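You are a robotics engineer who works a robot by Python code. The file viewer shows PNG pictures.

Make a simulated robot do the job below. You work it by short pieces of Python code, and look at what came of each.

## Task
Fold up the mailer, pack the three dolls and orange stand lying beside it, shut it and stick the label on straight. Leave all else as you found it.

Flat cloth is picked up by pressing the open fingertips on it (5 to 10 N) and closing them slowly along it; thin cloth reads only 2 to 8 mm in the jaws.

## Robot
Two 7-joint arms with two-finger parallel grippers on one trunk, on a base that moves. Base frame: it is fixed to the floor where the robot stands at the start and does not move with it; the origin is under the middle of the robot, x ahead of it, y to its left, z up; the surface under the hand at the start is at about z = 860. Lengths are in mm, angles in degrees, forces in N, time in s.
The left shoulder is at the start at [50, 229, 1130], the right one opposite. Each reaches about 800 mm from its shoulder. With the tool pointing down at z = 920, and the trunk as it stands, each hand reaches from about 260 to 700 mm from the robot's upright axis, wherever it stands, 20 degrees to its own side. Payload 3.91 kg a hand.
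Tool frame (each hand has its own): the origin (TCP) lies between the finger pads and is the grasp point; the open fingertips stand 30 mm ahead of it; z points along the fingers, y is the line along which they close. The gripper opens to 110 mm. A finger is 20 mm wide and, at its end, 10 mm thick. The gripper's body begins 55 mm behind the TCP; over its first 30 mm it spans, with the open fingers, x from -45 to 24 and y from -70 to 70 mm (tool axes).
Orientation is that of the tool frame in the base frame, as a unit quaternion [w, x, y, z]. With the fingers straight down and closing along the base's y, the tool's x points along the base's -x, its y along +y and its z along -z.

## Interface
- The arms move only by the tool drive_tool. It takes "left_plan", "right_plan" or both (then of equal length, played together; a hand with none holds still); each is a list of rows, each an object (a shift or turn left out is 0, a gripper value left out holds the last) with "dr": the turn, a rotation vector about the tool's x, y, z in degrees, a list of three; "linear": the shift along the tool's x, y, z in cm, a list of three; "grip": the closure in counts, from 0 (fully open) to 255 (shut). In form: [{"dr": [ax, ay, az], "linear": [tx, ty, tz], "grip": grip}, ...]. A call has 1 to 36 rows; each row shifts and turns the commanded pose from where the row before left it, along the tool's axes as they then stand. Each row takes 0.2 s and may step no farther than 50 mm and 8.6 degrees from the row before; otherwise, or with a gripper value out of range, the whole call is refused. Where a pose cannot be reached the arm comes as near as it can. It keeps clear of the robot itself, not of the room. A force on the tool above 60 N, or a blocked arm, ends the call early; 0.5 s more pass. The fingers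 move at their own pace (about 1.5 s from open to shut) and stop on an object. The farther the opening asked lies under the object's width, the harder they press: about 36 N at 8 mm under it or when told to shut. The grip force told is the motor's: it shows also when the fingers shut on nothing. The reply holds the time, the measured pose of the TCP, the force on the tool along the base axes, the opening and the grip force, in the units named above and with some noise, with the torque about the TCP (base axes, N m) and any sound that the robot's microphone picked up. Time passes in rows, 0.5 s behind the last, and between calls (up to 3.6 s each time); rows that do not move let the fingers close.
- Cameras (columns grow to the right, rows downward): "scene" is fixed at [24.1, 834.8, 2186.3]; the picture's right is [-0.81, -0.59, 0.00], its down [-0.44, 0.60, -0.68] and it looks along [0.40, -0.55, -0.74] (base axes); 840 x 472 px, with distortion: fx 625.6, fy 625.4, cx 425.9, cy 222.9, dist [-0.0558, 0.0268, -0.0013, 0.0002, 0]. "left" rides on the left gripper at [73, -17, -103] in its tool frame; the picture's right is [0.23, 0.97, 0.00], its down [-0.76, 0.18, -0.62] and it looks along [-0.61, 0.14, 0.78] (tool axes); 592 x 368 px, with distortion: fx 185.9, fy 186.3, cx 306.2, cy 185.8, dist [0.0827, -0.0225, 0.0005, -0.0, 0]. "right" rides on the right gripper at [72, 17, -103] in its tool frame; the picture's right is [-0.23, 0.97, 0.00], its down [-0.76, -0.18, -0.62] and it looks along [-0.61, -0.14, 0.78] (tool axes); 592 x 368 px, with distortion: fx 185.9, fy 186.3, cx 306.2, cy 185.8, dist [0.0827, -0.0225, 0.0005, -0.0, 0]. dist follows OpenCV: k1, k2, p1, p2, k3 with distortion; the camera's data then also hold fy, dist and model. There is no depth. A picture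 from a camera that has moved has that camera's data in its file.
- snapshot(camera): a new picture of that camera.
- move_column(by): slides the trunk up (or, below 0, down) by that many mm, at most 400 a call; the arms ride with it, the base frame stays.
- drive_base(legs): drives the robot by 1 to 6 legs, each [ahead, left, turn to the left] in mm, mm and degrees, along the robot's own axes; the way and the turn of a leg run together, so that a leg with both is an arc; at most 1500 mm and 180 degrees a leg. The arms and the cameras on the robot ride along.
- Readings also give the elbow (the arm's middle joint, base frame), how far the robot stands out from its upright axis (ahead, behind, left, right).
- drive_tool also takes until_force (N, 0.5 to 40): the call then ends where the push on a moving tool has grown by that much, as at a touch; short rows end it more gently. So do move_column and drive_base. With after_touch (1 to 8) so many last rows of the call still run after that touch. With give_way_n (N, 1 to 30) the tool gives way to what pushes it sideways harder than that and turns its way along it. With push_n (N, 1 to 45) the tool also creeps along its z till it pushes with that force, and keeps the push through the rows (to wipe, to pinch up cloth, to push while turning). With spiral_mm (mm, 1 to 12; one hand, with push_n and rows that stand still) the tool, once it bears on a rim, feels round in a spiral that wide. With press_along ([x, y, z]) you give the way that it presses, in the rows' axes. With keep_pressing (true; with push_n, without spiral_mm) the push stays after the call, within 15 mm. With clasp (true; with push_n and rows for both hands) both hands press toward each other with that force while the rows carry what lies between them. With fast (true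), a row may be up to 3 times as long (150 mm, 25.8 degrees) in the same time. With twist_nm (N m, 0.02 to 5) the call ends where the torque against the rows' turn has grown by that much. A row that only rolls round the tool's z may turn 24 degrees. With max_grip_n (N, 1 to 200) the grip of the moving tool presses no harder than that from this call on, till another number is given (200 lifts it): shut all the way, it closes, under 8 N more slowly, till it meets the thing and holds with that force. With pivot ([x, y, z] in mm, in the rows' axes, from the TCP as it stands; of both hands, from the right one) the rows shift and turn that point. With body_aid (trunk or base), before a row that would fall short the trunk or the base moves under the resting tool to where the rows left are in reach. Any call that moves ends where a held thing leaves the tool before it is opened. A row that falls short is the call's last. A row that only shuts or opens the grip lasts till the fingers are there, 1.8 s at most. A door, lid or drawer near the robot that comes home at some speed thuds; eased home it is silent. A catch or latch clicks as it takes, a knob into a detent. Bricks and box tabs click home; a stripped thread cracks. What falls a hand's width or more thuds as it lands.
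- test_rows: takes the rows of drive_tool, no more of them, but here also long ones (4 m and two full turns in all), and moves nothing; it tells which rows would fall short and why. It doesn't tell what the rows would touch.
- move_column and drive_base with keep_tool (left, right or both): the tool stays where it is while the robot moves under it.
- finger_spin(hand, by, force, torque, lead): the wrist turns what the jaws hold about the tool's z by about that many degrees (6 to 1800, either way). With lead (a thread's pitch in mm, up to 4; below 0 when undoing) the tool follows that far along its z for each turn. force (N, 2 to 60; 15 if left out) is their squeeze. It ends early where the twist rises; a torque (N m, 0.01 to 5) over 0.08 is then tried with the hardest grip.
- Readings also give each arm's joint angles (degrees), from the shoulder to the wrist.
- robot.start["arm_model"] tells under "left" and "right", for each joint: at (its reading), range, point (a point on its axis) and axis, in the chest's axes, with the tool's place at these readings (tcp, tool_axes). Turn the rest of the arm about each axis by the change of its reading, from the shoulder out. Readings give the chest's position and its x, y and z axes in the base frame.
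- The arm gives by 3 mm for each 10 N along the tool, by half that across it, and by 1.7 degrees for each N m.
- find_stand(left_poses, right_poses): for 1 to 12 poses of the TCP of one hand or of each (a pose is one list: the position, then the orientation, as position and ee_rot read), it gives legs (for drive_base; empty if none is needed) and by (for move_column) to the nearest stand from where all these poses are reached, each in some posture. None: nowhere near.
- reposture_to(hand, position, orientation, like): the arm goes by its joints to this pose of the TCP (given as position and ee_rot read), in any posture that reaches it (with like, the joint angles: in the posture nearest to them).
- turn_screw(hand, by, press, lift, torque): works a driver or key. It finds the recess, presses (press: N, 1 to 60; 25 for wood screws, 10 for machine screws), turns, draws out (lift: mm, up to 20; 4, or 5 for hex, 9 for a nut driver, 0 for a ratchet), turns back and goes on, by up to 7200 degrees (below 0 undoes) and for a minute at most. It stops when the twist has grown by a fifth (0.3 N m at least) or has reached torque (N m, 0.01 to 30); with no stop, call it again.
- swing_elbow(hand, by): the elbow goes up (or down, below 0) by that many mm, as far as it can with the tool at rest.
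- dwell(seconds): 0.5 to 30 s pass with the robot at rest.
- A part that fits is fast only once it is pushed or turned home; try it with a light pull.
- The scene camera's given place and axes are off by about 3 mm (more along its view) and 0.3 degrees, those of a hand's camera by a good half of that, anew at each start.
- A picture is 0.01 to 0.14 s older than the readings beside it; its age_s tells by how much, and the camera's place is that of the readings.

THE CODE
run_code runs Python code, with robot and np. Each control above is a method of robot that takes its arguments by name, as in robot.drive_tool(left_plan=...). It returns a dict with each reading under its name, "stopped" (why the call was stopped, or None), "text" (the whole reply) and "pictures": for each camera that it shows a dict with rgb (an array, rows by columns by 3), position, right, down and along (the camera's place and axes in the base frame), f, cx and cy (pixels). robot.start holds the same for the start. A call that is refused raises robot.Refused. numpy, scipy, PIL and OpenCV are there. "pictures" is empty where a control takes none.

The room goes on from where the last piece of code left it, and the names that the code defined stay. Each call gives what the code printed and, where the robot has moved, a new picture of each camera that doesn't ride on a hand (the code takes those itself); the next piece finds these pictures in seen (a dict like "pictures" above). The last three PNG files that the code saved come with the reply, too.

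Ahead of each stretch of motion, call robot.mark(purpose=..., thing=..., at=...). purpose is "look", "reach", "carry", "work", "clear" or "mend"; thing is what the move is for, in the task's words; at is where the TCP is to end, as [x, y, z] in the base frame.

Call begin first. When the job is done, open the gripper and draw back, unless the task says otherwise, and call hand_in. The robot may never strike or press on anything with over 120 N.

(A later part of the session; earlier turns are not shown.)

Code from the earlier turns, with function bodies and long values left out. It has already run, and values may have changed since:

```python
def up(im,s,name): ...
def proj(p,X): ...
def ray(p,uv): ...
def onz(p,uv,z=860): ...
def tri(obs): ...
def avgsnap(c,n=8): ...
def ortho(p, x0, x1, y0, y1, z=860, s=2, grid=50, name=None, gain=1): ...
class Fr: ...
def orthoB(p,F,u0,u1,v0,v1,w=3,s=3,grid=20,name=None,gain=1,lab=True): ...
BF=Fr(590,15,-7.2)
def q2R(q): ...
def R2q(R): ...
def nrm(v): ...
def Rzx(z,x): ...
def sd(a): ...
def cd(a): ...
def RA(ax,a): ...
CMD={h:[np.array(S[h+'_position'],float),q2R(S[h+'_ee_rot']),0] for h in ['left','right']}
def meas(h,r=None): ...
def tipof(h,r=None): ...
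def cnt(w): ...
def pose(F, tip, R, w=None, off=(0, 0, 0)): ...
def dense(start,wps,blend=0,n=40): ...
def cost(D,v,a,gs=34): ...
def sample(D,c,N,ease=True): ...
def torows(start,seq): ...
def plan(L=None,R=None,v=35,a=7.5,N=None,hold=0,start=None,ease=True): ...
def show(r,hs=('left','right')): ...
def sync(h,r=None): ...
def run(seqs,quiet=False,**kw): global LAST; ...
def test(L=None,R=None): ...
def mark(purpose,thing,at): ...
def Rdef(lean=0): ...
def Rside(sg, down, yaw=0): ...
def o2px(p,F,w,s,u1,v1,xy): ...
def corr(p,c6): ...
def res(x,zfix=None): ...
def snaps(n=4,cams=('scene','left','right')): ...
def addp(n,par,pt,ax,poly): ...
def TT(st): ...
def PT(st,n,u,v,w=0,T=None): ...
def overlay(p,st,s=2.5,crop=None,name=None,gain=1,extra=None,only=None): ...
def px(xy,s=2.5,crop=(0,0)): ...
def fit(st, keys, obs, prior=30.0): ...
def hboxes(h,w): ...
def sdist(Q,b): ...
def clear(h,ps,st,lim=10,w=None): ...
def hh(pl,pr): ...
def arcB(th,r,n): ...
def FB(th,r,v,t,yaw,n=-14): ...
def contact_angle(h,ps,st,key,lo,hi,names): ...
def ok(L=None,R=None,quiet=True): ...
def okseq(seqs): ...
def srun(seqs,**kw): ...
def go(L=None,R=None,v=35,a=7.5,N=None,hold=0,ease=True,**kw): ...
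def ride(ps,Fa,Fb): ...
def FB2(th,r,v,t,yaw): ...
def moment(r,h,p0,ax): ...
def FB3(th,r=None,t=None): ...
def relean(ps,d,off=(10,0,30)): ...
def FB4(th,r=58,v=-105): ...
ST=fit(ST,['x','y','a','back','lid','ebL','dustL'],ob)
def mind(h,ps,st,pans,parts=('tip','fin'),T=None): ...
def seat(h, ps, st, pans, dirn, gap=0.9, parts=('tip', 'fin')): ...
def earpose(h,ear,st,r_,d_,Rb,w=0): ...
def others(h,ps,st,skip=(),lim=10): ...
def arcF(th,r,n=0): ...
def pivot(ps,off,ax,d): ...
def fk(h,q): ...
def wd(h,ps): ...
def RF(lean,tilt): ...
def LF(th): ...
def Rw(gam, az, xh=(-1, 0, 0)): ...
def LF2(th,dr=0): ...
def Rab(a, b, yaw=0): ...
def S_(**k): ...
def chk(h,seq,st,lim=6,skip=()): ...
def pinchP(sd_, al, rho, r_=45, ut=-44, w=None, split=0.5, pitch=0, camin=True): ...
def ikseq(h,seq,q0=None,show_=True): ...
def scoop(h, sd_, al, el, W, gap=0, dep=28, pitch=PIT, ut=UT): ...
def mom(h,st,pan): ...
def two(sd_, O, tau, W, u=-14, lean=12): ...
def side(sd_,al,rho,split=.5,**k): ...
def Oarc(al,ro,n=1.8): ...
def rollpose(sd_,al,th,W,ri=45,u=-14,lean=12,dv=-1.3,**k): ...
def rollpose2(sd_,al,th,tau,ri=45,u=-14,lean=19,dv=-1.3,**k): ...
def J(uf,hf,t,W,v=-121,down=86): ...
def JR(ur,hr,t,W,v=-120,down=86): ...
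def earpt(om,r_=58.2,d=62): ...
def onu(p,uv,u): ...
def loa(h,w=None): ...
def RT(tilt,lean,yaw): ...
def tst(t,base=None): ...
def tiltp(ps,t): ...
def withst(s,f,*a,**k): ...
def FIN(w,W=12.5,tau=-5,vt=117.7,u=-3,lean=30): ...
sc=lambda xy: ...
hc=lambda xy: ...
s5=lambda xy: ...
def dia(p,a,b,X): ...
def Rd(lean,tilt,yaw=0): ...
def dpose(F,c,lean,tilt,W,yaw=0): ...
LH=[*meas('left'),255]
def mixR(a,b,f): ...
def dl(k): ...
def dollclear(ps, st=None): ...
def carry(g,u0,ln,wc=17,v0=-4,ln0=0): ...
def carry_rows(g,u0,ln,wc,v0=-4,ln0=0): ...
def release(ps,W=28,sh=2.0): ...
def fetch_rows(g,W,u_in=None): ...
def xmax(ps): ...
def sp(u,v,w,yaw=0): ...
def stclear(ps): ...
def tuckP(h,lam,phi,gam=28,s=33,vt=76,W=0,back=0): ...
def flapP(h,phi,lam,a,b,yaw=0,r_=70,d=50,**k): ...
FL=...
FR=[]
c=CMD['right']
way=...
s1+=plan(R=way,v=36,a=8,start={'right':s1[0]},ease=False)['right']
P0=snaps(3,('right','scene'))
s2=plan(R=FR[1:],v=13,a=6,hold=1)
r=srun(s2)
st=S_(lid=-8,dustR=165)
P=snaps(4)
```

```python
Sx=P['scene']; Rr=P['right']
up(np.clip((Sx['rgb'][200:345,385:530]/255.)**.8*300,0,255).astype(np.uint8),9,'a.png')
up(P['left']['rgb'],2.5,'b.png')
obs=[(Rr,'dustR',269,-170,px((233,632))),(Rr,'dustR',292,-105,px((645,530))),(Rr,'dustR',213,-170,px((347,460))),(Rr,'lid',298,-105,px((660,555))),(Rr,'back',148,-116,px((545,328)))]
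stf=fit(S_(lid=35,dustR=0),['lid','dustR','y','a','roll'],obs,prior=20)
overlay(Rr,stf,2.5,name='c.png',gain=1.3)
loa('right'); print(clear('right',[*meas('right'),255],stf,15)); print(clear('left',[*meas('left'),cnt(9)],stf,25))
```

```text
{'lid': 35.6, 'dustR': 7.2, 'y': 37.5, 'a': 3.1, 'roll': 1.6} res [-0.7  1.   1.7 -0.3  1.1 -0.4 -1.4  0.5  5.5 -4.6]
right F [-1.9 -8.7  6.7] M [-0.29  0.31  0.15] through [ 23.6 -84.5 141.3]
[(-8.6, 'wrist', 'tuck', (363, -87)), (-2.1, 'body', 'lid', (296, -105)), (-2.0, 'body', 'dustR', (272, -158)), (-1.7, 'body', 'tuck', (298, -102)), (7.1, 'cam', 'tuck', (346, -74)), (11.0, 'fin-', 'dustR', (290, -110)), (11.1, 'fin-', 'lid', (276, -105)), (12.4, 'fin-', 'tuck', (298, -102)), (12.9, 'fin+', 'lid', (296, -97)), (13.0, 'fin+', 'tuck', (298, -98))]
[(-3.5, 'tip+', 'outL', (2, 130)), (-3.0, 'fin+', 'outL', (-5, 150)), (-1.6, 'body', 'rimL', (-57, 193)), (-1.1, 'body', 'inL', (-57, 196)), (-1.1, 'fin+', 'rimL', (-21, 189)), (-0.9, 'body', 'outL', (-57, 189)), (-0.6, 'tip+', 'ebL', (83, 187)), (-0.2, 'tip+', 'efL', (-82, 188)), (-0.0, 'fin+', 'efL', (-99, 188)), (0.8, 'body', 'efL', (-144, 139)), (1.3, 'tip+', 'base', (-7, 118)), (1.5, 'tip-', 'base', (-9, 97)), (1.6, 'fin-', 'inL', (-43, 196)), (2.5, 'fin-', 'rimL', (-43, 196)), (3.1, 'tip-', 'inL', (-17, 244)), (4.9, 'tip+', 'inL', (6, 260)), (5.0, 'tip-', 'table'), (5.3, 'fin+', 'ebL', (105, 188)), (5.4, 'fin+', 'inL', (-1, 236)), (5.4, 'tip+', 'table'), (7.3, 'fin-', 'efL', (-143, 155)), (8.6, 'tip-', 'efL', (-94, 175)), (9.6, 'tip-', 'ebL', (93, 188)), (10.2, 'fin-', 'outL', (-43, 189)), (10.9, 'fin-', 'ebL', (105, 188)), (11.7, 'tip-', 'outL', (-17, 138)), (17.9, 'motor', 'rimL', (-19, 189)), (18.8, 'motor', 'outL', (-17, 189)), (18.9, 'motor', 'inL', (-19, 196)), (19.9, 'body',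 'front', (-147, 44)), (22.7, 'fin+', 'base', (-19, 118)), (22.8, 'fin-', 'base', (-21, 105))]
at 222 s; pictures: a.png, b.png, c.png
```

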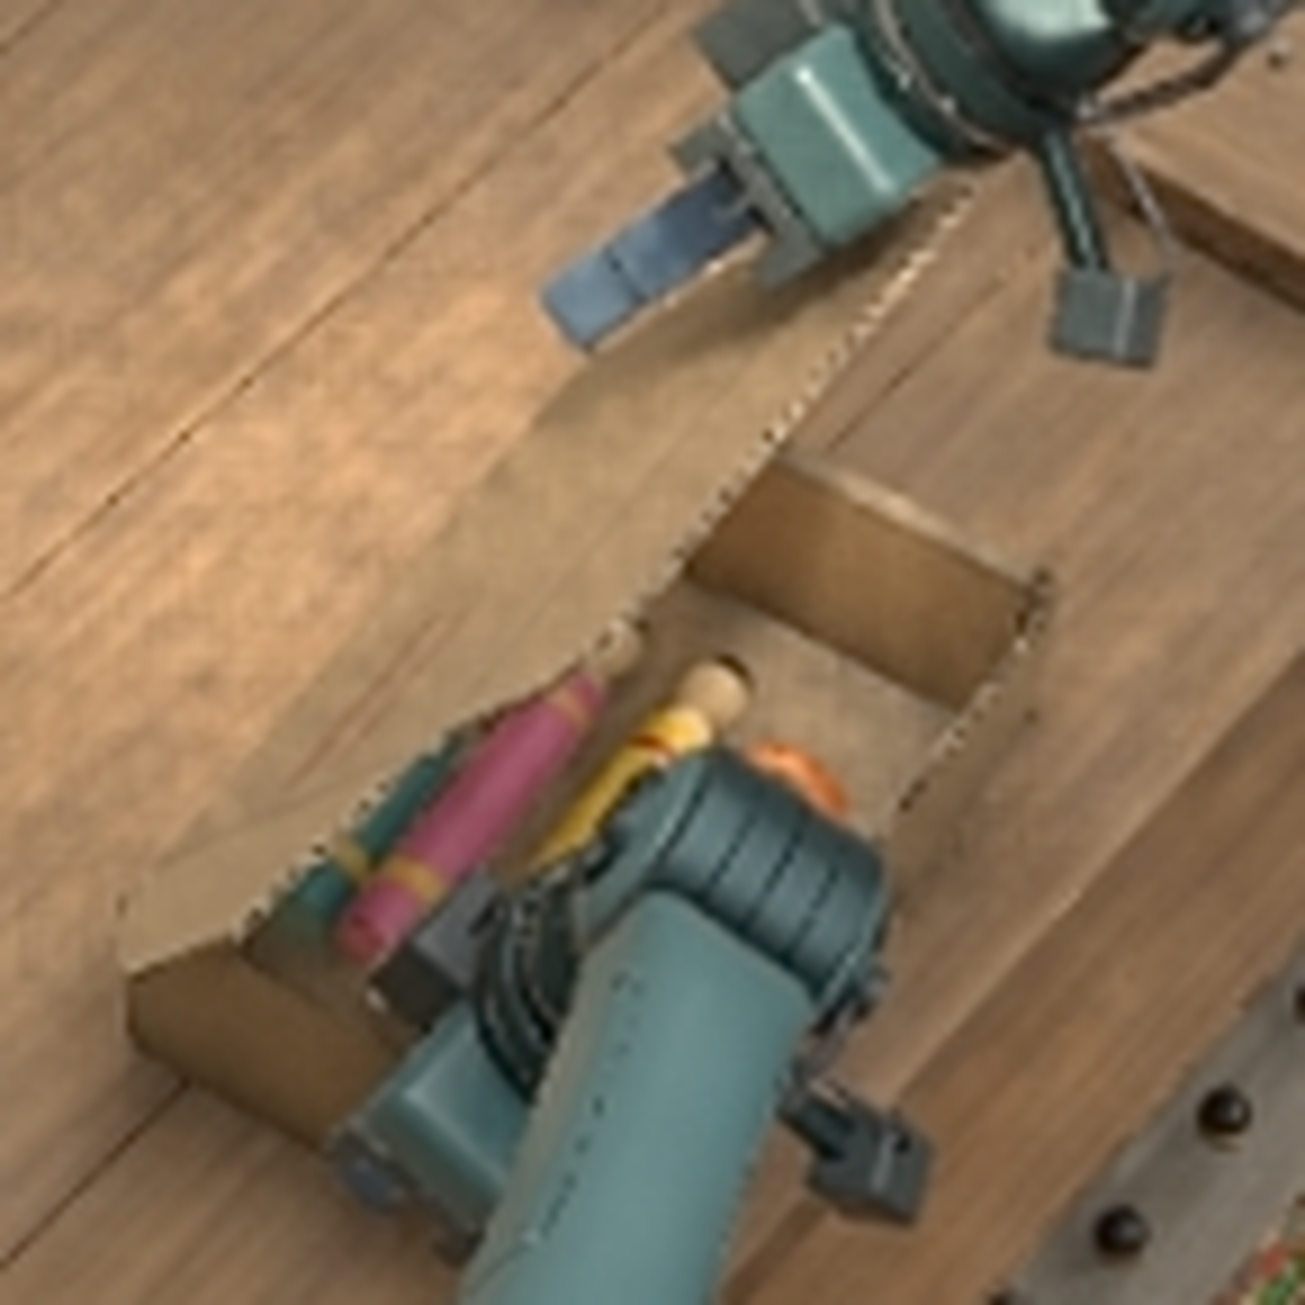

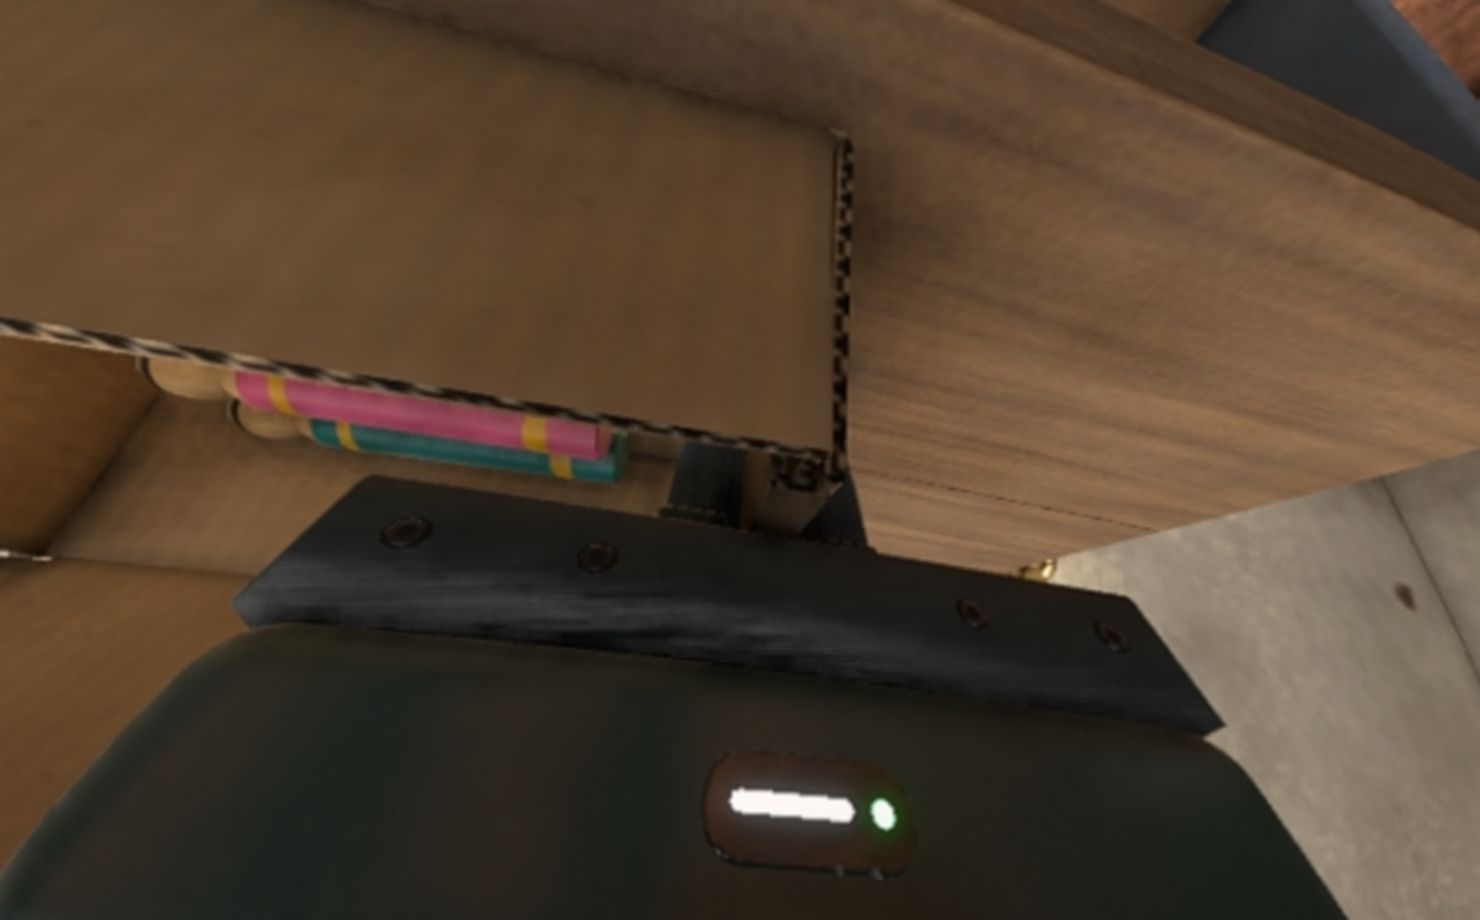

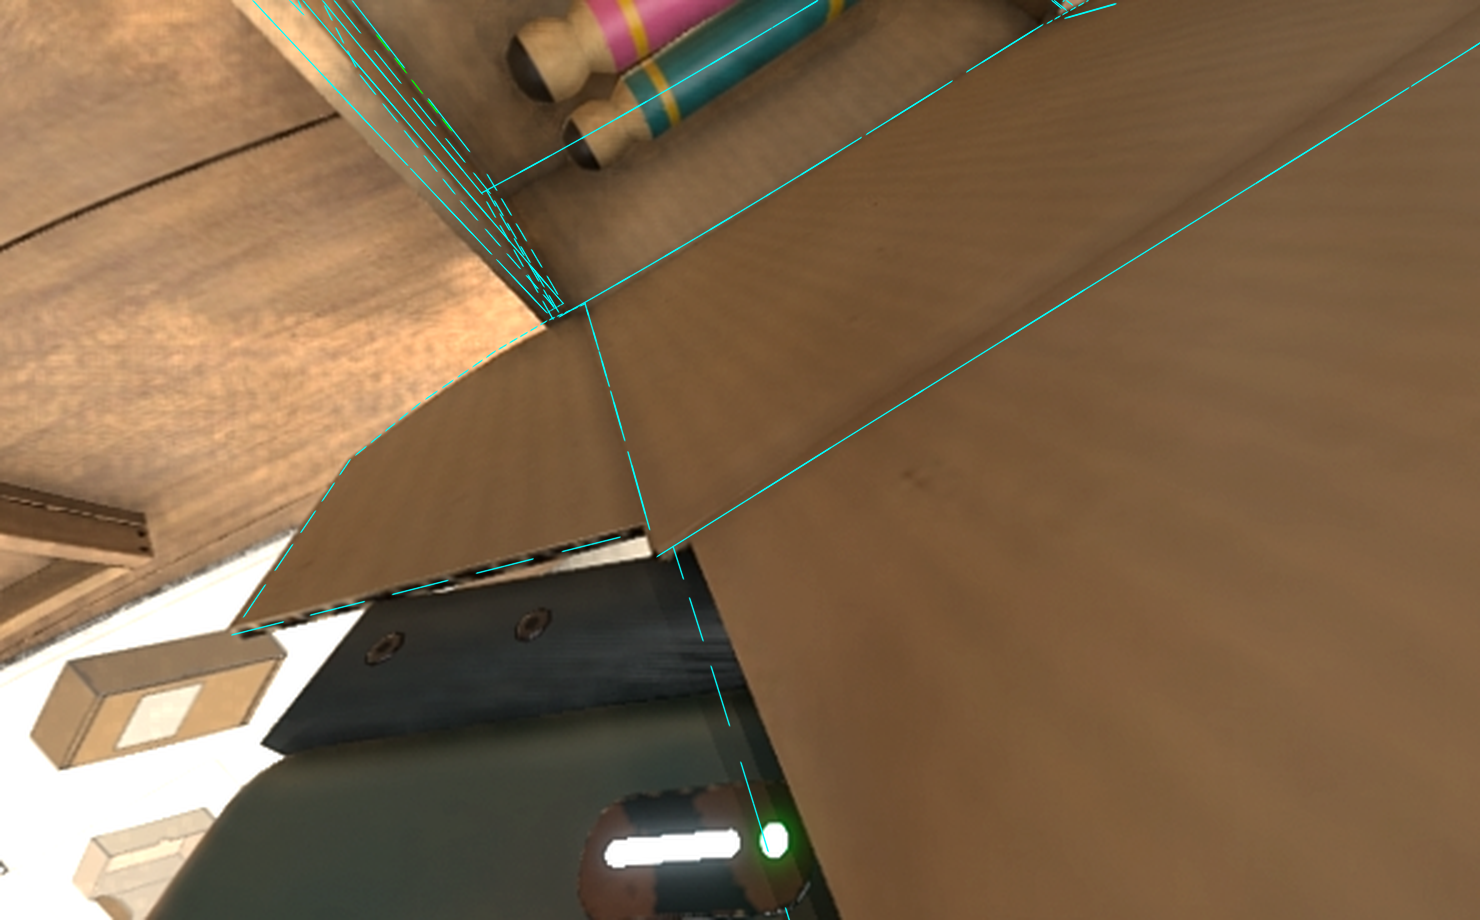

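```python
STm=S_(y=34,a=1.5)
def lamfree(h,ps,st,lo=10):
    for lam in range(lo,70,2):
        s=dict(st); s['lid']=lam
        d=mind(h,ps,s,['lid','tuck','dustR'],parts=('tip','fin','body','wrist','motor'))
        if d[0]>0.5: return lam,d[1:3],round(mind(h,ps,s,['lid','tuck','dustR'],parts=('cam',))[0])
    return None
c=CMD['right']
def Rfl(h,lam,phi,e):
    sv=1 if h=='left' else -1; n='dustL' if sv==1 else 'dustR'
    return TT(S_(lid=lam,**{n:phi}))[n][0]@Rzx([-sd(e),-sv*cd(e),0],[1,0,0])
Rt=BF.R.T@Rfl('right',12,0,28)
way=[pose(BF,(72,-84,148),Rab(-.7,.66*-1,0),0),pose(BF,(84,-125,158),mixR(Rab(-.76,-.62,0),Rt,.3),0),pose(BF,(82,-165,165),mixR(Rab(-.76,-.62,0),Rt,.65),0),pose(BF,(62,-196,172),Rt,20)]
s1=plan(R=way,v=28,a=7.5,ease=False)['right']
for p in [c]+s1: print(BF.B(p[0]+30*p[1][:,2]).round(),p[2],lamfree('right',p,STm),wd('right',p))
_=ikseq('right',s1)
```

```text
[ 70. -58. 143.] 255 (42, ('body', 'dustR'), -14) 433
[ 72. -84. 148.] 255 (32, ('body', 'dustR'), 11) 436
[ 75. -94. 150.] 255 (28, ('body', 'tuck'), 19) 446
[  78. -105.  153.] 255 (24, ('fin-', 'dustR'), 30) 457
[  81. -115.  155.] 255 (22, ('fin-', 'dustR'), 39) 468
[  84. -125.  158.] 255 (18, ('fin-', 'dustR'), 51) 479
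[  83. -133.  159.] 255 (18, ('fin-', 'dustR'), 58) 488
[  83. -141.  160.] 255 (18, ('fin-', 'dustR'), 64) 496
[  82. -149.  162.] 255 (14, ('tip-', 'dustR'), 77) 504
[  82. -157.  163.] 255 (14, ('tip-', 'dustR'), 87) 512
[  82. -165.  165.] 255 (10, ('tip-', 'dustR'), 102) 520
[  78. -171.  166.] 246 (10, ('tip-', 'dustR'), 111) 522
[  73. -177.  167.] 237 (10, ('tip+', 'dustR'), 119) 523
[  69. -183.  169.] 227 (10, ('tip+', 'dustR'), 126) 524
[  66. -190.  170.] 218 (10, ('tip+', 'dustR'), 135) 524
[  62. -196.  172.] 209 (10, ('tip+', 'dustR'), 143) 524
[ 101.   38.  -98.   96.  -97.   46. -115.] 0.0 [ 302. -403. 1176.]
[ 101.   38.  -98.   94.  -90.   47. -115.] 0.0 [ 300. -406. 1177.]
[ 101.   39.  -97.   91.  -83.   49. -115.] 0.0 [ 298. -408. 1178.]
[ 101.   39.  -97.   88.  -77.   50. -115.] 0.0 [ 297. -410. 1178.]
[ 101.   40.  -97.   84.  -71.   52. -114.] 0.0 [ 296. -412. 1177.]
[ 101.   40.  -97.   82.  -65.   54. -114.] 0.0 [ 294. -414. 1176.]
[ 101.   41.  -97.   79.  -59.   56. -113.] 0.0 [ 293. -416. 1174.]
[ 100.   41.  -97.   76.  -54.   58. -112.] 0.0 [ 292. -418. 1172.]
[ 100.   42.  -97.   74.  -49.   59. -110.] 0.0 [ 291. -420. 1169.]
[  99.   42.  -97.   71.  -44.   61. -108.] 0.0 [ 290. -422. 1166.]
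[  99.   43.  -98.   70.  -40.   62. -105.] 0.0 [ 286. -427. 1163.]
[  98.   45.  -98.   70.  -36.   63. -102.] 0.0 [ 282. -432. 1160.]
[ 97.  46. -98.  69. -32.  64. -99.] 0.0 [ 278. -437. 1156.]
[ 96.  47. -98.  69. -28.  64. -95.] 0.0 [ 273. -443. 1153.]
[ 96.  49. -99.  70. -24.  64. -92.] 0.0 [ 268. -448. 1149.]
at 222 s; pictures: none, as the robot has not moved
```

```python
way[-1]=pose(BF,(56,-196,171),Rt,22)
s1=plan(R=way,v=28,a=8.2,ease=False)['right']
mark('mend','right dust flap of the mailer',s1[-1][0])
r=srun({'right':s1})
P=snaps(5)
st=S_(lid=20)
overlay(P['scene'],st,5,(300,140,600,400),'a.png')
overlay(P['left'],st,2.5,name='b.png',gain=1.3)
overlay(P['right'],st,2.5,name='c.png',gain=1.2);
```

```text
t 225.2 stopped: None {}
left tipB [ -7.  115.2   8.2] err [0.6 1.6 0.3] rot 0.5 F [-0.1, -1.5, 2.7] w 9.0 gf 21.0 q [94.5, 39.1, -107.8, 109.8, -118.6, 67.8, -101.7]
right tipB [  56.  -193.4  171.2] err [-0.   2.6  0.2] rot 0.2 F [-1.1, -0.2, -0.1] w 22.3 gf 0.1 q [84.6, 49.9, -80.7, 72.6, -37.2, 66.3, -84.3]
  > right joints allow a turn about the tool's z of: [280.0, -90.0]
at 225 s; pictures: scene, a.png, b.png, c.png
```

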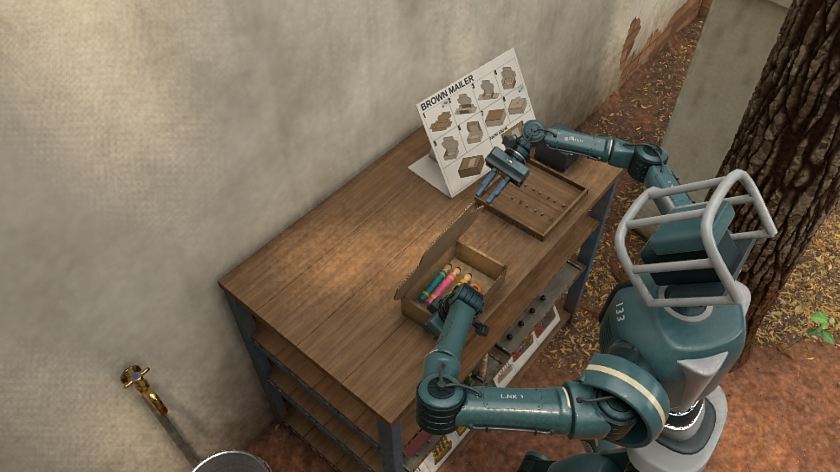

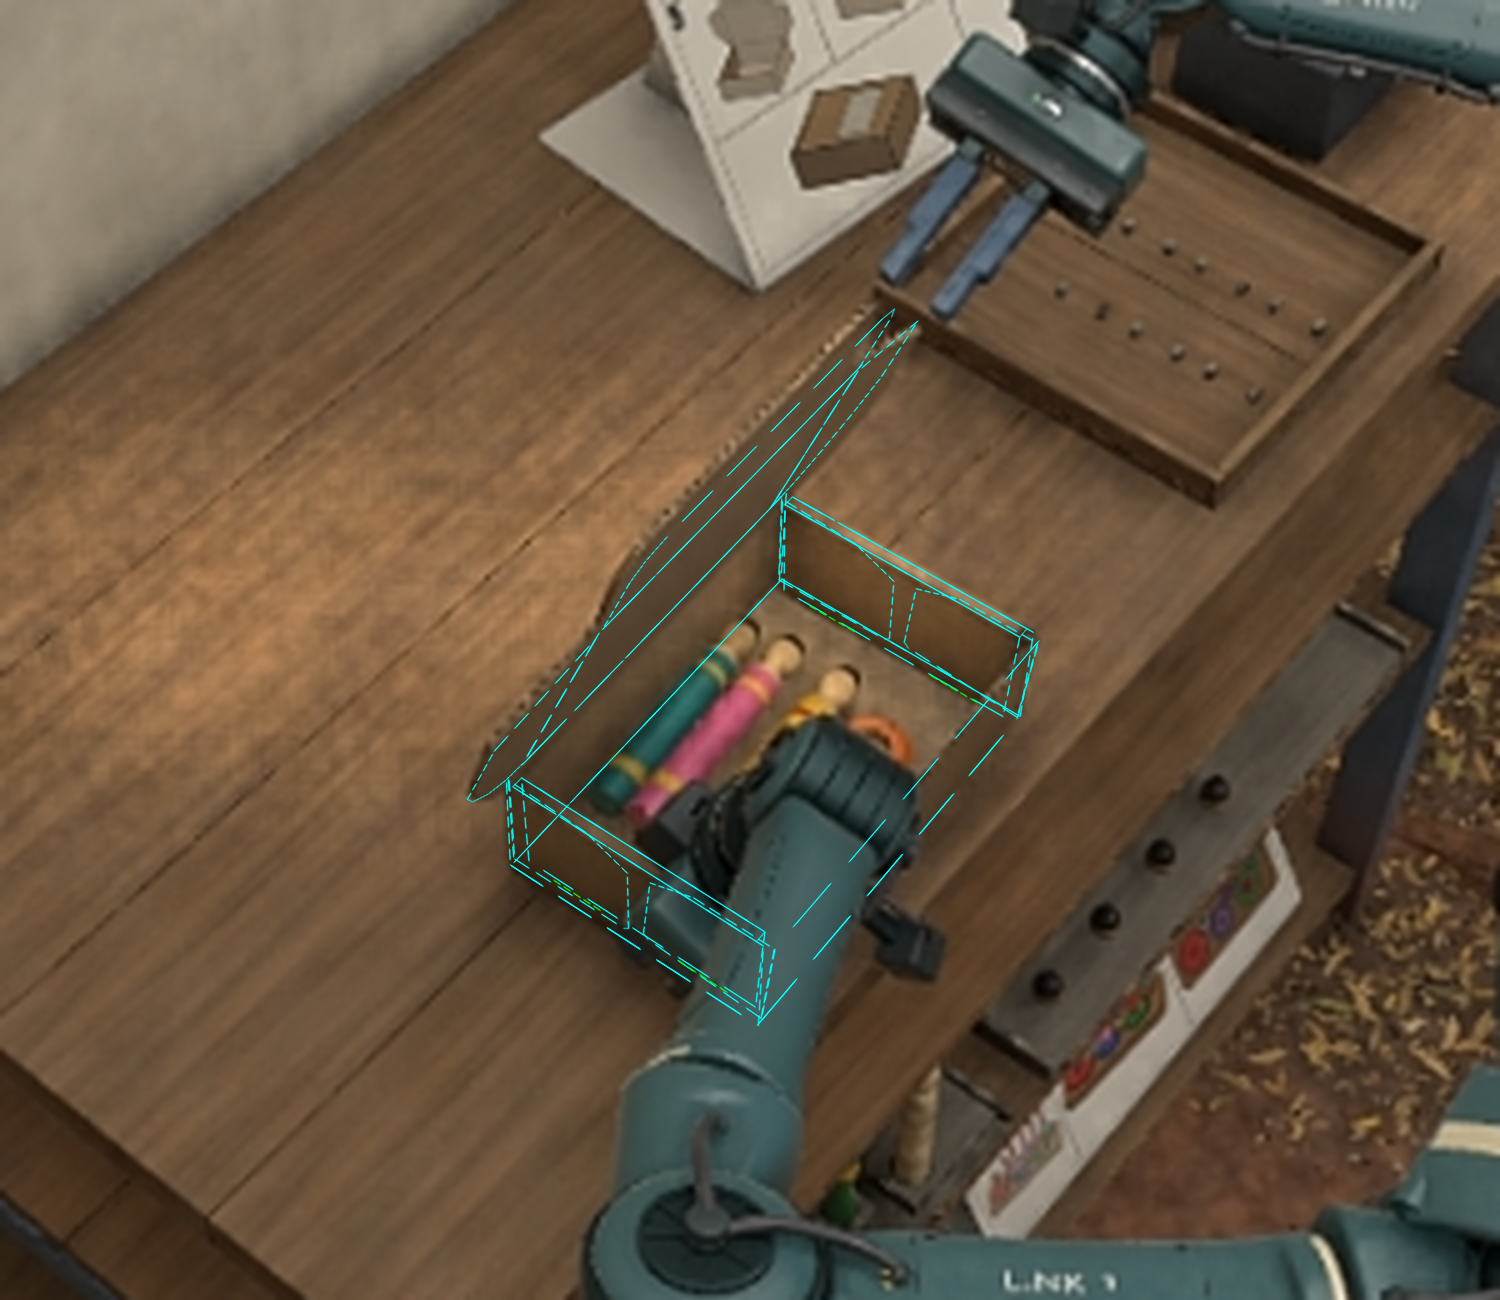

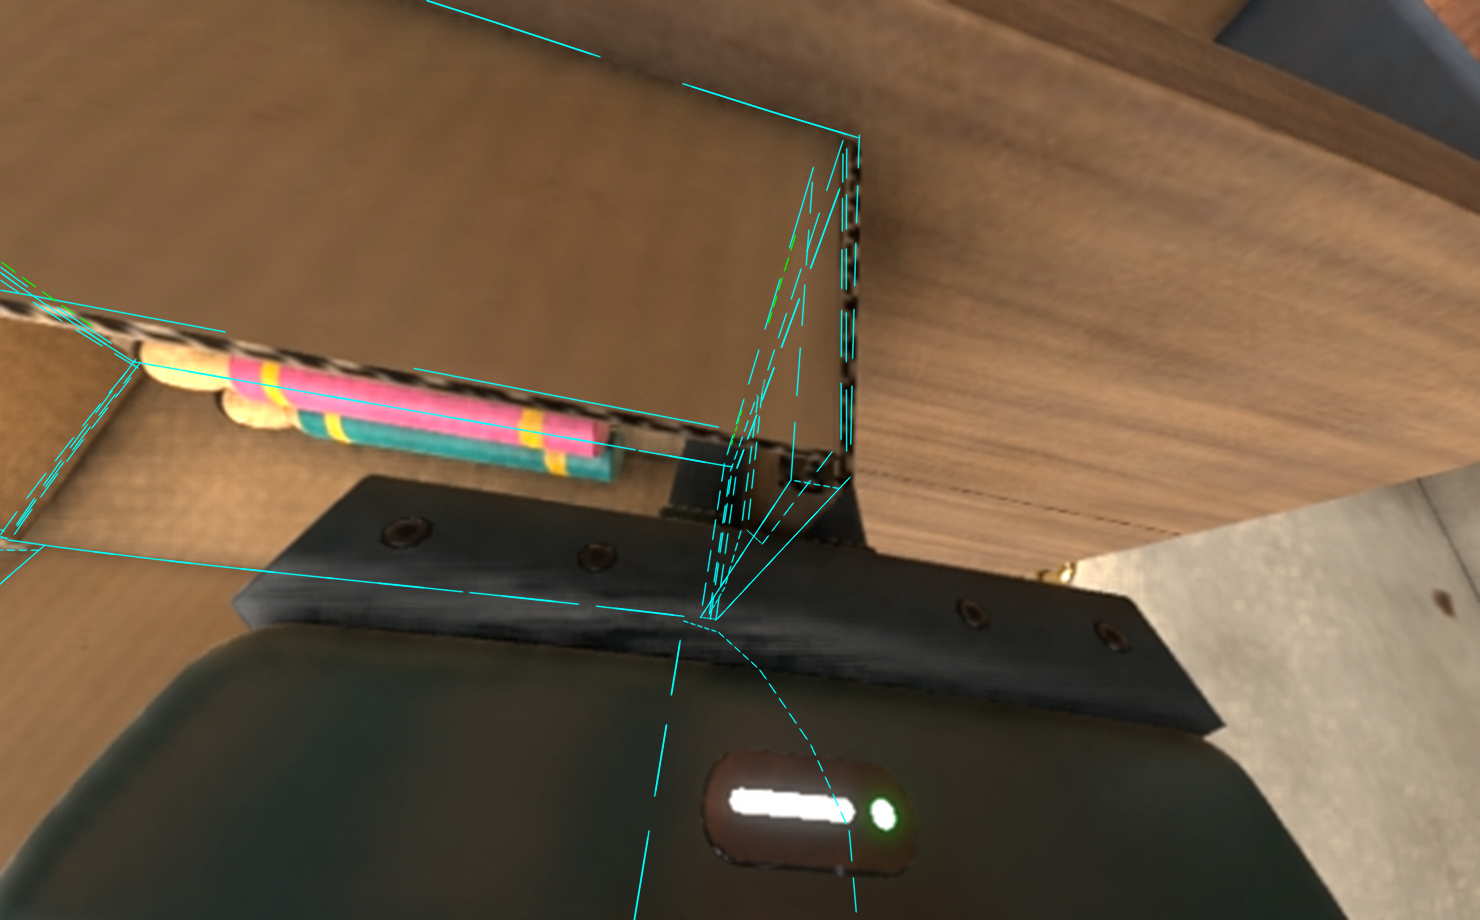

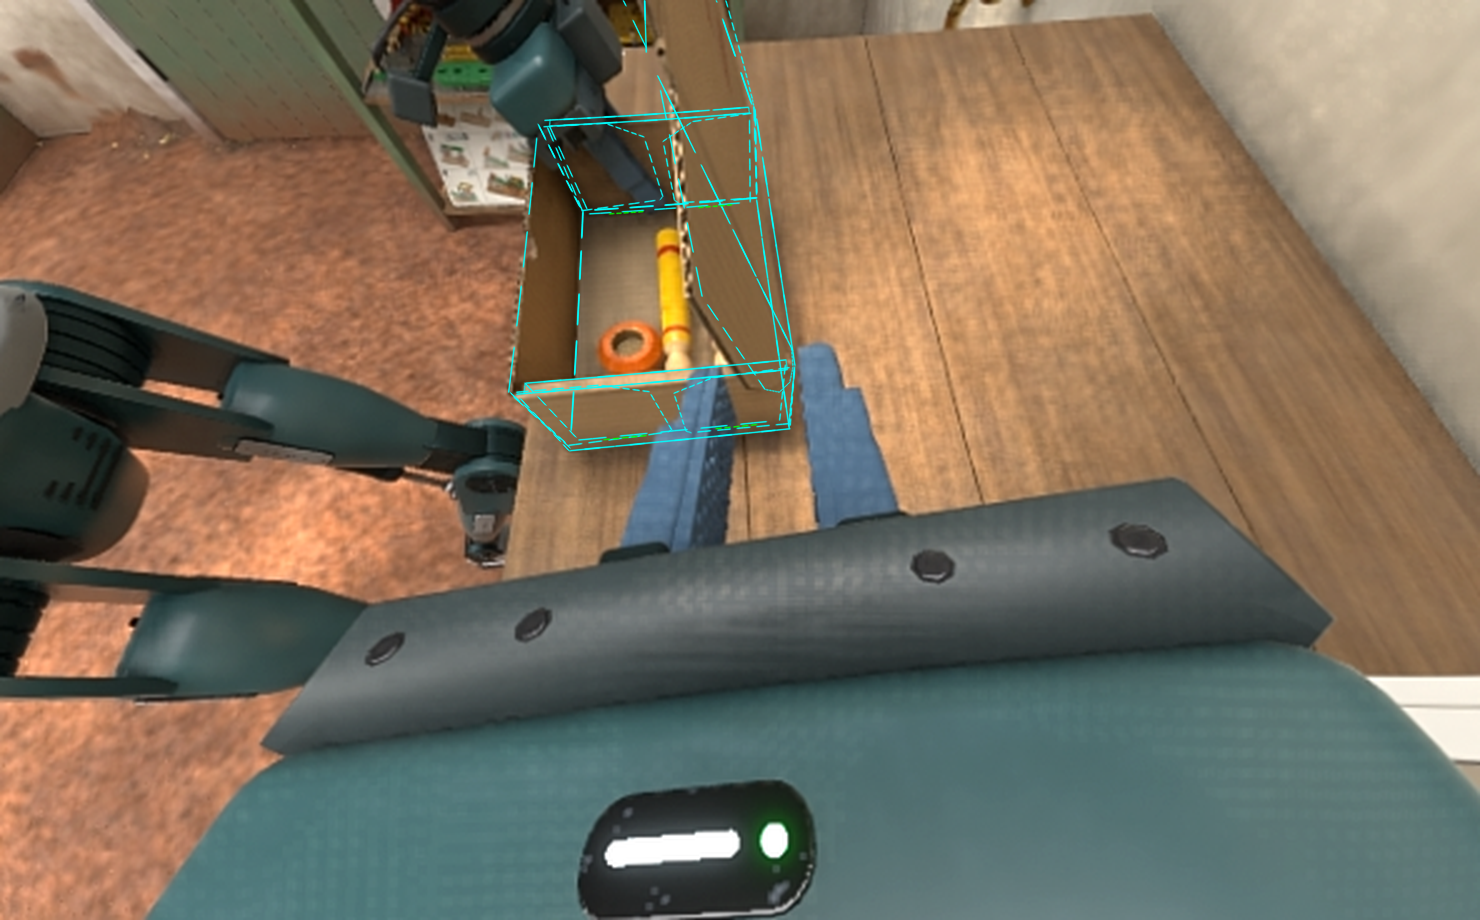

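```python
Sx=P['scene']; Rr=P['right']
up(Rr['rgb'][0:200,200:360],6,'a.png')
obs=[(Rr,'dustR',269,-170,px((690,297))),(Rr,'dustR',213,-170,px((748,386))),(Sx,'dustR',269,-170,s5((913,324))),(Sx,'dustL',213,170,s5((468,800))),(Sx,'tuck',365,-84,s5((868,310))),(Sx,'tuck',365,84,s5((640,545))),
(Rr,'front',-147.5,-116,px((513,392))),(Rr,'base',77,-118.3,px((790,428))),(Rr,'base',-77,-118.3,px((570,450)))]
stf=fit(S_(lid=19,dustR=3),['lid','dustR','tuck','x','y','a'],obs,prior=10)
ST.update(stf); BF.set(ST['x'],ST['y'],ST['a'],862)
def fpinch(h,lam,phi,W=0,e=28,r_=88,d=32,back=0):
    sv=1 if h=='left' else -1; n='dustL' if sv==1 else 'dustR'; st=S_(lid=lam,**{n:phi})
    Rw_=Rfl(h,lam,phi,e); tip=PT(st,n,148+r_,sv*(105+d),0)-back*Rw_[:,2]
    return [tip-30*Rw_[:,2],Rw_,cnt(W)],st
def fB(h,lam,phi,psi=0,W=None,e=28,r_=86,d=42,gapA=1,gap=.9):
    sv=1 if h=='left' else -1; n='dustL' if sv==1 else 'dustR'; st=S_(lid=lam,**{n:phi}); T=TT(st)
    Rw_=Rfl(h,lam,psi,e); nl=T['lid'][0][:,2]; sg=np.sign(Rw_[:,1]@nl); k='+' if sg>0 else '-'
    c=PT(st,n,148+r_,sv*(105+d),-4)
    # front finger alone, seated on the flap's outer face
    q,dd=seat(h,[c-30*Rw_[:,2],Rw_,255],st,[n],T[n][0][:,2],gap=gap,parts=('tip'+k,'fin'+k))
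    hB=(q[0]+30*Rw_[:,2]-PT(st,'lid',200,0,0))@nl
    if W is None: W=hB+1.4+gapA
    return [q[0]-sg*Rw_[:,1]*W/2,Rw_,cnt(W)],st,round(W,1)
LH=[*meas('left'),cnt(9)]
l0=ST['lid']
S1=[fpinch('right',l,f) for l,f in ((l0,ST['dustR']),(14,14),(9,30),(7,50),(7,70),(7,86))]
for ps,st in S1: print(st['dustR'],wd('right',ps),others('right',ps,st,('dustR',),16),hh(LH,ps)[0])
S2=[fB('right',l,f,psi,W) for l,f,psi,W in ((16,42,12,54),(16,58,6,54),(16,74,2,53),(16,90,0,50),(15,106,0,None),(14,122,0,None),(13,138,0,None),(12,153,0,None),(11,167,0,None))]
for ps,st,W in S2: print(st['dustR'],W,BF.B(ps[0]+30*ps[1][:,2]).round(),wd('right',ps),clear('right',ps,st,12)[:4],hh(LH,ps)[0])
_=ikseq('right',[p for p,s_ in S1]+[x[0] for x in S2])
```

```text
{'lid': 17.8, 'dustR': 10.4, 'tuck': 1.1, 'x': 520.6, 'y': 30.0, 'a': -0.4} res [-0.2 -0.9  0.8  0.8  1.5  1.  -0.7  0.1 -0.  -0.2  3.  -3.2 -0.9 -0.1  0.2 -0.9  0.5  0. ]
10.425946218134783 459 [] (191.8, 'body', 'tip-')
14 456 [] (193.0, 'body', 'tip-')
30 412 [] (189.3, 'body', 'tip-')
50 357 [] (170.7, 'body', 'body')
70 327 [] (127.5, 'body', 'body')
86 336 [] (91.3, 'body', 'body')
42 54 [  63. -150.  158.] 474 [(1.1, 'tip-', 'dustR', (242, -150)), (5.8, 'fin-', 'dustR', (255, -170))] (194.6, 'body', 'tip-')
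58 54 [  53. -138.  155.] 481 [(1.0, 'tip-', 'dustR', (242, -154))] (183.5, 'body', 'tip-')
74 53 [  45. -125.  153.] 485 [(1.0, 'tip-', 'dustR', (242, -154))] (171.2, 'body', 'tip-')
90 50 [  40. -111.  151.] 485 [(1.0, 'tip-', 'dustR', (242, -150)), (7.3, 'tip+', 'lid', (242, -105)), (8.1, 'tip+', 'dustR', (242, -105))] (157.2, 'body', 'tip-')
106 44.1 [ 38. -98. 151.] 484 [(0.9, 'tip-', 'dustR', (242, -150)), (1.4, 'tip+', 'lid', (232, -105)), (2.6, 'tip+', 'dustR', (228, -105)), (9.8, 'fin+', 'dustR', (254, -105))] (146.0, 'body', 'tip-')
122 40.5 [ 41. -87. 153.] 489 [(1.0, 'tip-', 'dustR', (242, -150)), (1.5, 'fin+', 'lid', (254, -105)), (1.5, 'tip+', 'lid', (232, -97)), (2.9, 'fin+', 'dustR', (254, -105))] (137.2, 'body', 'tip-')
138 33.7 [ 46. -77. 154.] 495 [(0.9, 'tip-', 'dustR', (242, -150)), (1.5, 'fin+', 'lid', (256, -105)), (1.5, 'tip+', 'lid', (240, -77)), (3.0, 'fin+', 'dustR', (240, -105))] (131.8, 'body', 'tip-')
153 24.6 [ 52. -69. 155.] 502 [(1.0, 'tip-', 'dustR', (242, -150)), (1.5, 'fin+', 'lid', (244, -93)), (1.5, 'tip+', 'lid', (232, -85)), (3.2, 'fin+', 'dustR', (254, -105))] (130.9, 'body', 'tip-')
167 14.4 [ 59. -65. 157.] 510 [(0.9, 'tip-', 'dustR', (242, -150)), (1.4, 'fin+', 'lid', (240, -97)), (1.4, 'tip+', 'lid', (248, -73)), (3.2, 'fin+', 'dustR', (266, -105))] (134.1, 'body', 'tip-')
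[ 82.  53. -83.  90. -44.  41. -77.] 0.0 [ 251. -463. 1105.]
[ 82.  53. -83.  91. -46.  40. -69.] 0.0 [ 251. -463. 1107.]
[ 82.  56. -84. 103. -73.  26. -31.] 0.0 [ 237. -474. 1109.]
[  80.   55.  -83.  116. -136.   33.   40.] 0.0 [ 240. -471. 1100.]
[  78.   46.  -83.  123. -160.   62.   71.] 0.0 [ 275. -437. 1089.]
[  83.   35.  -89.  121. -164.   83.   87.] 0.0 [ 314. -388. 1102.]
[ 80.  52. -80.  86. -44.  44. -75.] 0.0 [ 255. -459. 1101.]
[ 81.  49. -80.  84. -43.  50. -79.] 0.0 [ 264. -451. 1101.]
[ 81.  47. -79.  83. -43.  53. -80.] 0.0 [ 272. -443. 1100.]
[ 81.  46. -80.  83. -44.  53. -80.] 0.0 [ 278. -436. 1100.]
[ 81.  44. -80.  83. -45.  53. -78.] 0.0 [ 283. -430. 1099.]
[ 81.  42. -80.  81. -46.  53. -76.] 0.0 [ 290. -422. 1099.]
[ 82.  40. -79.  79. -46.  53. -75.] 0.0 [ 297. -413. 1100.]
[ 82.  38. -79.  77. -46.  54. -74.] 0.0 [ 304. -403. 1100.]
[ 82.  36. -79.  74. -46.  55. -74.] 0.0 [ 310. -395. 1101.]
at 225 s; pictures: a.png
```

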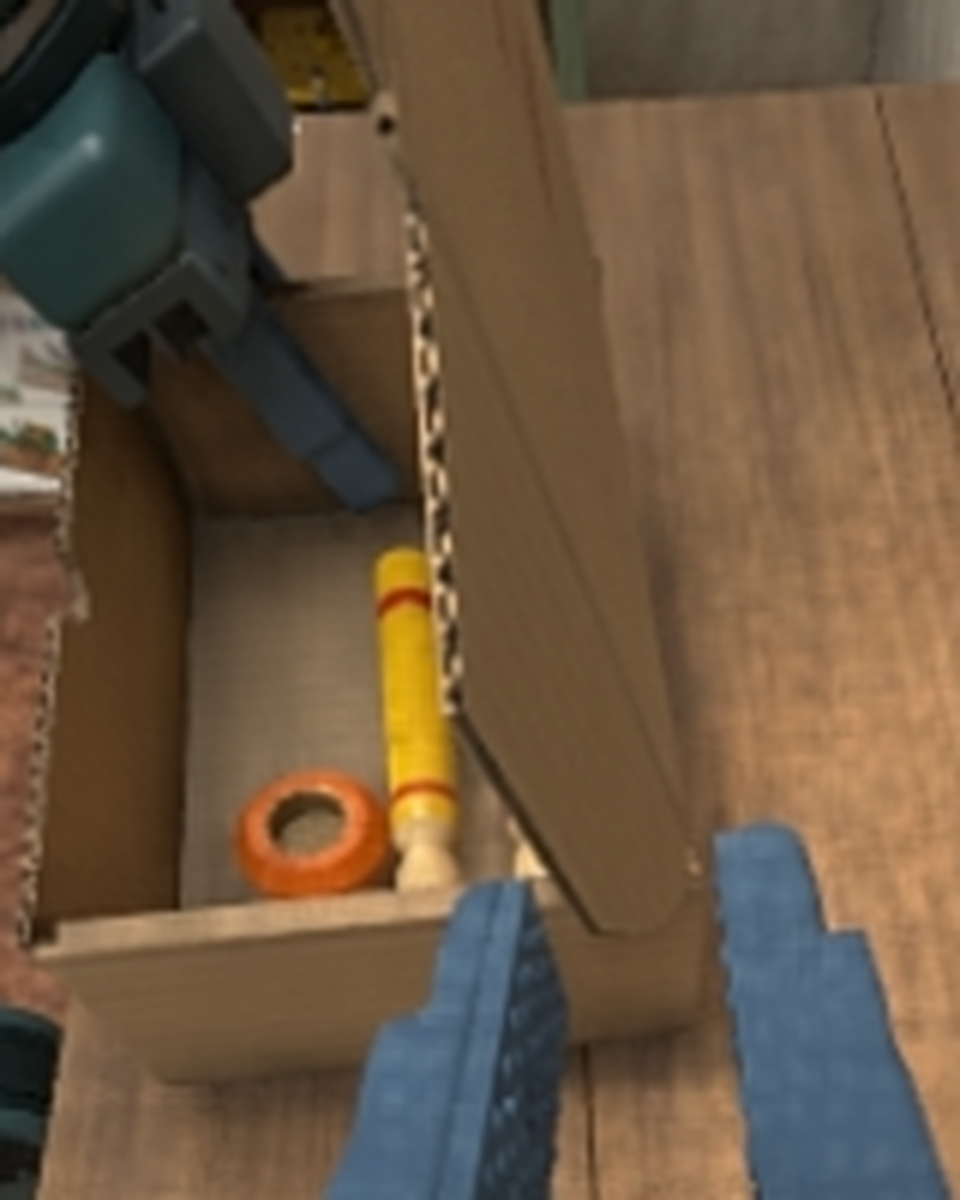

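```python
ST.update(y=29.5,a=-.7,tuck=0.5); BF.set(ST['x'],ST['y'],ST['a'],862); l0=18; f0=9
def fp(l,f,e,**k): return fpinch('right',l,f,e=e,r_=84,**k)
E1=42
pre=fp(l0,f0,34,W=22,back=46)[0]; ins=fp(l0,f0,E1,W=16)[0]
S1=[fp(l,f,E1) for l,f in ((l0,f0),(14,16),(9,32),(7,50),(7,68),(7,84))]
UN=[fp(l,f,E1) for l,f in ((8,64),(10,44))]
for ps,st in S1: print(st['dustR'],wd('right',ps),others('right',ps,st,('dustR',),25),hh(LH,ps)[0])
o1=fp(12,41,E1,W=16,back=6)[0]; o2=fp(14,36,38,W=28,back=52)[0]
b0,stb,_=fB('right',16,24,14,54,d=46)
loop=[o1,o2,b0]
sl=plan(R=loop,v=20,a=8,ease=False,start={'right':UN[-1][0]})['right']
for p in sl: print(BF.B(p[0]+30*p[1][:,2]).round(),p[2],[clear('right',p,S_(lid=l,dustR=f),9)[:1] for l,f in ((14,36),(17,44))])
_=ikseq('right',[pre,ins]+[p for p,s_ in S1+UN]+loop+[S2[0][0]])
print(chk('right',plan(R=[pre,ins],v=16,ease=False)['right'],S_(lid=l0,dustR=f0),7))
```

```text
9 451 [] (190.6, 'body', 'tip-')
16 443 [] (190.5, 'body', 'tip-')
32 412 [] (186.9, 'body', 'tip-')
50 375 [] (166.2, 'body', 'body')
68 353 [] (133.3, 'body', 'body')
84 357 [] (100.4, 'body', 'body')
[  39. -132.  154.] 224 [[(2.7, 'fin+', 'dustR', (251, -170))], [(-3.5, 'fin-', 'dustR', (269, -170))]]
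[  30. -142.  161.] 210 [[(7.3, 'tip+', 'dustR', (249, -170))], [(-2.1, 'fin-', 'dustR', (269, -170))]]
[  19. -154.  169.] 199 [[], [(-0.9, 'tip-', 'dustR', (269, -170))]]
[  13. -164.  176.] 188 [[], [(0.9, 'tip-', 'dustR', (269, -170))]]
[  29. -162.  172.] 173 [[(5.3, 'tip-', 'dustR', (253, -170))], [(-2.0, 'tip-', 'dustR', (266, -166))]]
[  45. -161.  168.] 159 [[(-4.6, 'tip-', 'dustR', (249, -170))], [(3.9, 'tip-', 'dustR', (258, -154))]]
[  60. -160.  165.] 144 [[(0.5, 'tip-', 'dustR', (250, -154))], []]
[  76. -159.  161.] 130 [[], []]
[ 85.  58. -81.  93. -51.  48. -69.] 0.0 [ 232. -479. 1120.]
[ 86.  50. -81.  92. -66.  49. -55.] 0.0 [ 263. -453. 1119.]
[ 86.  50. -81.  92. -66.  49. -55.] 0.0 [ 263. -453. 1119.]
[ 86.  51. -81.  95. -71.  46. -43.] 0.0 [ 261. -455. 1120.]
[ 86.  52. -82. 103. -90.  43. -10.] 0.0 [ 257. -459. 1121.]
[  86.   50.  -82.  112. -118.   49.   29.] 0.0 [ 263. -453. 1119.]
[  85.   44.  -82.  117. -136.   66.   59.] 0.0 [ 287. -427. 1115.]
[  85.   34.  -82.  116. -144.   83.   76.] 0.0 [ 316. -386. 1112.]
[  85.   46.  -82.  117. -135.   61.   54.] 0.0 [ 279. -436. 1115.]
[  85.   52.  -82.  111. -114.   44.   19.] 0.0 [ 254. -461. 1117.]
[  85.   54.  -82.  112. -111.   42.   14.] 0.0 [ 246. -468. 1117.]
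[ 85.  64. -81. 117. -99.  35.  -1.] 0.0 [ 201. -499. 1123.]
[ 81.  52. -80.  84. -44.  44. -75.] 0.0 [ 255. -459. 1102.]
[ 80.  52. -80.  86. -44.  44. -76.] 0.0 [ 255. -459. 1101.]
[]
at 225 s; pictures: none, as the robot has not moved
```

```python
o2=fp(14,38,38,W=26,back=60)[0]
sA=plan(R=[pre,ins],v=18,a=7,ease=False)['right']
g0=S1[0][0]
sB=plan(R=[p for p,s_ in S1[1:]],v=14,a=7,start={'right':g0},ease=False)['right']
sC=plan(R=[p for p,s_ in UN],v=16,a=8,start={'right':sB[-1]},ease=False)['right']
sD=[[sC[-1][0],sC[-1][1],cnt(12)]]; sD+=plan(R=[o1,o2],v=22,a=7,start={'right':sD[0]},ease=False)['right']
mark('reach','right dust flap of the mailer',g0[0])
r=srun({'right':sA+[g0,g0]})
assert not r['stopped'] and 1.2<r['right_gripper_width']<4
mark('work','right dust flap of the mailer',sB[-1][0])
r=srun({'right':sB+[sB[-1]]})
print('M',mom('right',S1[-1][1],'dustR'))
Pm=snaps(3,('right','scene')); overlay(Pm['right'],S1[-1][1],2.5,name='b.png',gain=1.2)
assert not r['stopped']
mark('clear','right dust flap of the mailer',o2[0])
r=srun({'right':sC+sD})
st=S_(lid=15,dustR=42)
P=snaps(4)
overlay(P['scene'],st,5,(300,140,600,400),'a.png')
overlay(P['right'],st,2.5,name='c.png',gain=1.2);
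```

```text
t 227.2 stopped: None {}
left tipB [ -6.1 114.9   8.2] err [0.6 1.8 0.3] rot 0.7 F [0.3, 0.2, 4.5] w 9.0 gf 21.2 q [95.0, 39.2, -107.5, 110.0, -118.1, 68.2, -101.7]
right tipB [  49.3 -133.   151.5] err [ 0.6  3.6 -0. ] rot 0.5 F [-1.6, 0.7, -0.5] w 2.4 gf 36.4 q [95.8, 49.6, -94.9, 92.2, -57.6, 43.4, -58.4]
  > right joints allow a turn about the tool's z of: [270.0, -120.0]
t 229.9 stopped: None {}
left tipB [ -7.1 115.8   9.1] err [-0.5  2.9  1.2] rot 0.6 F [-0.8, 3.8, 4.1] w 9.0 gf 20.7 q [94.7, 39.6, -107.6, 110.2, -118.5, 67.7, -102.0]
right tipB [  38.7 -106.9  154. ] err [0.6 1.4 0.7] rot 0.7 F [1.4, -3.0, -1.5] w 2.4 gf 36.4 q [108.5, 32.1, -108.2, 116.2, -136.3, 70.4, 92.4]
  > right joints allow a turn about the tool's z of: [120.0, -290.0]
M -0.134
t 232.8 stopped: None {}
left tipB [ -7.  115.3   8.9] err [-0.4  2.3  1. ] rot 0.3 F [0.0, 1.4, 2.3] w 9.0 gf 20.7 q [94.6, 39.2, -107.8, 110.0, -118.7, 67.9, -101.7]
right tipB [   3.8 -164.7  178.8] err [ 0.3  2.8 -0.9] rot 0.2 F [-0.3, -0.5, 0.3] w 26.1 gf 0.1 q [120.6, 61.8, -122.9, 120.2, -103.4, 19.5, 14.2]
  > right joints allow a turn about the tool's z of: [160.0, -210.0]
at 233 s; pictures: scene, b.png, a.png, c.png
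```

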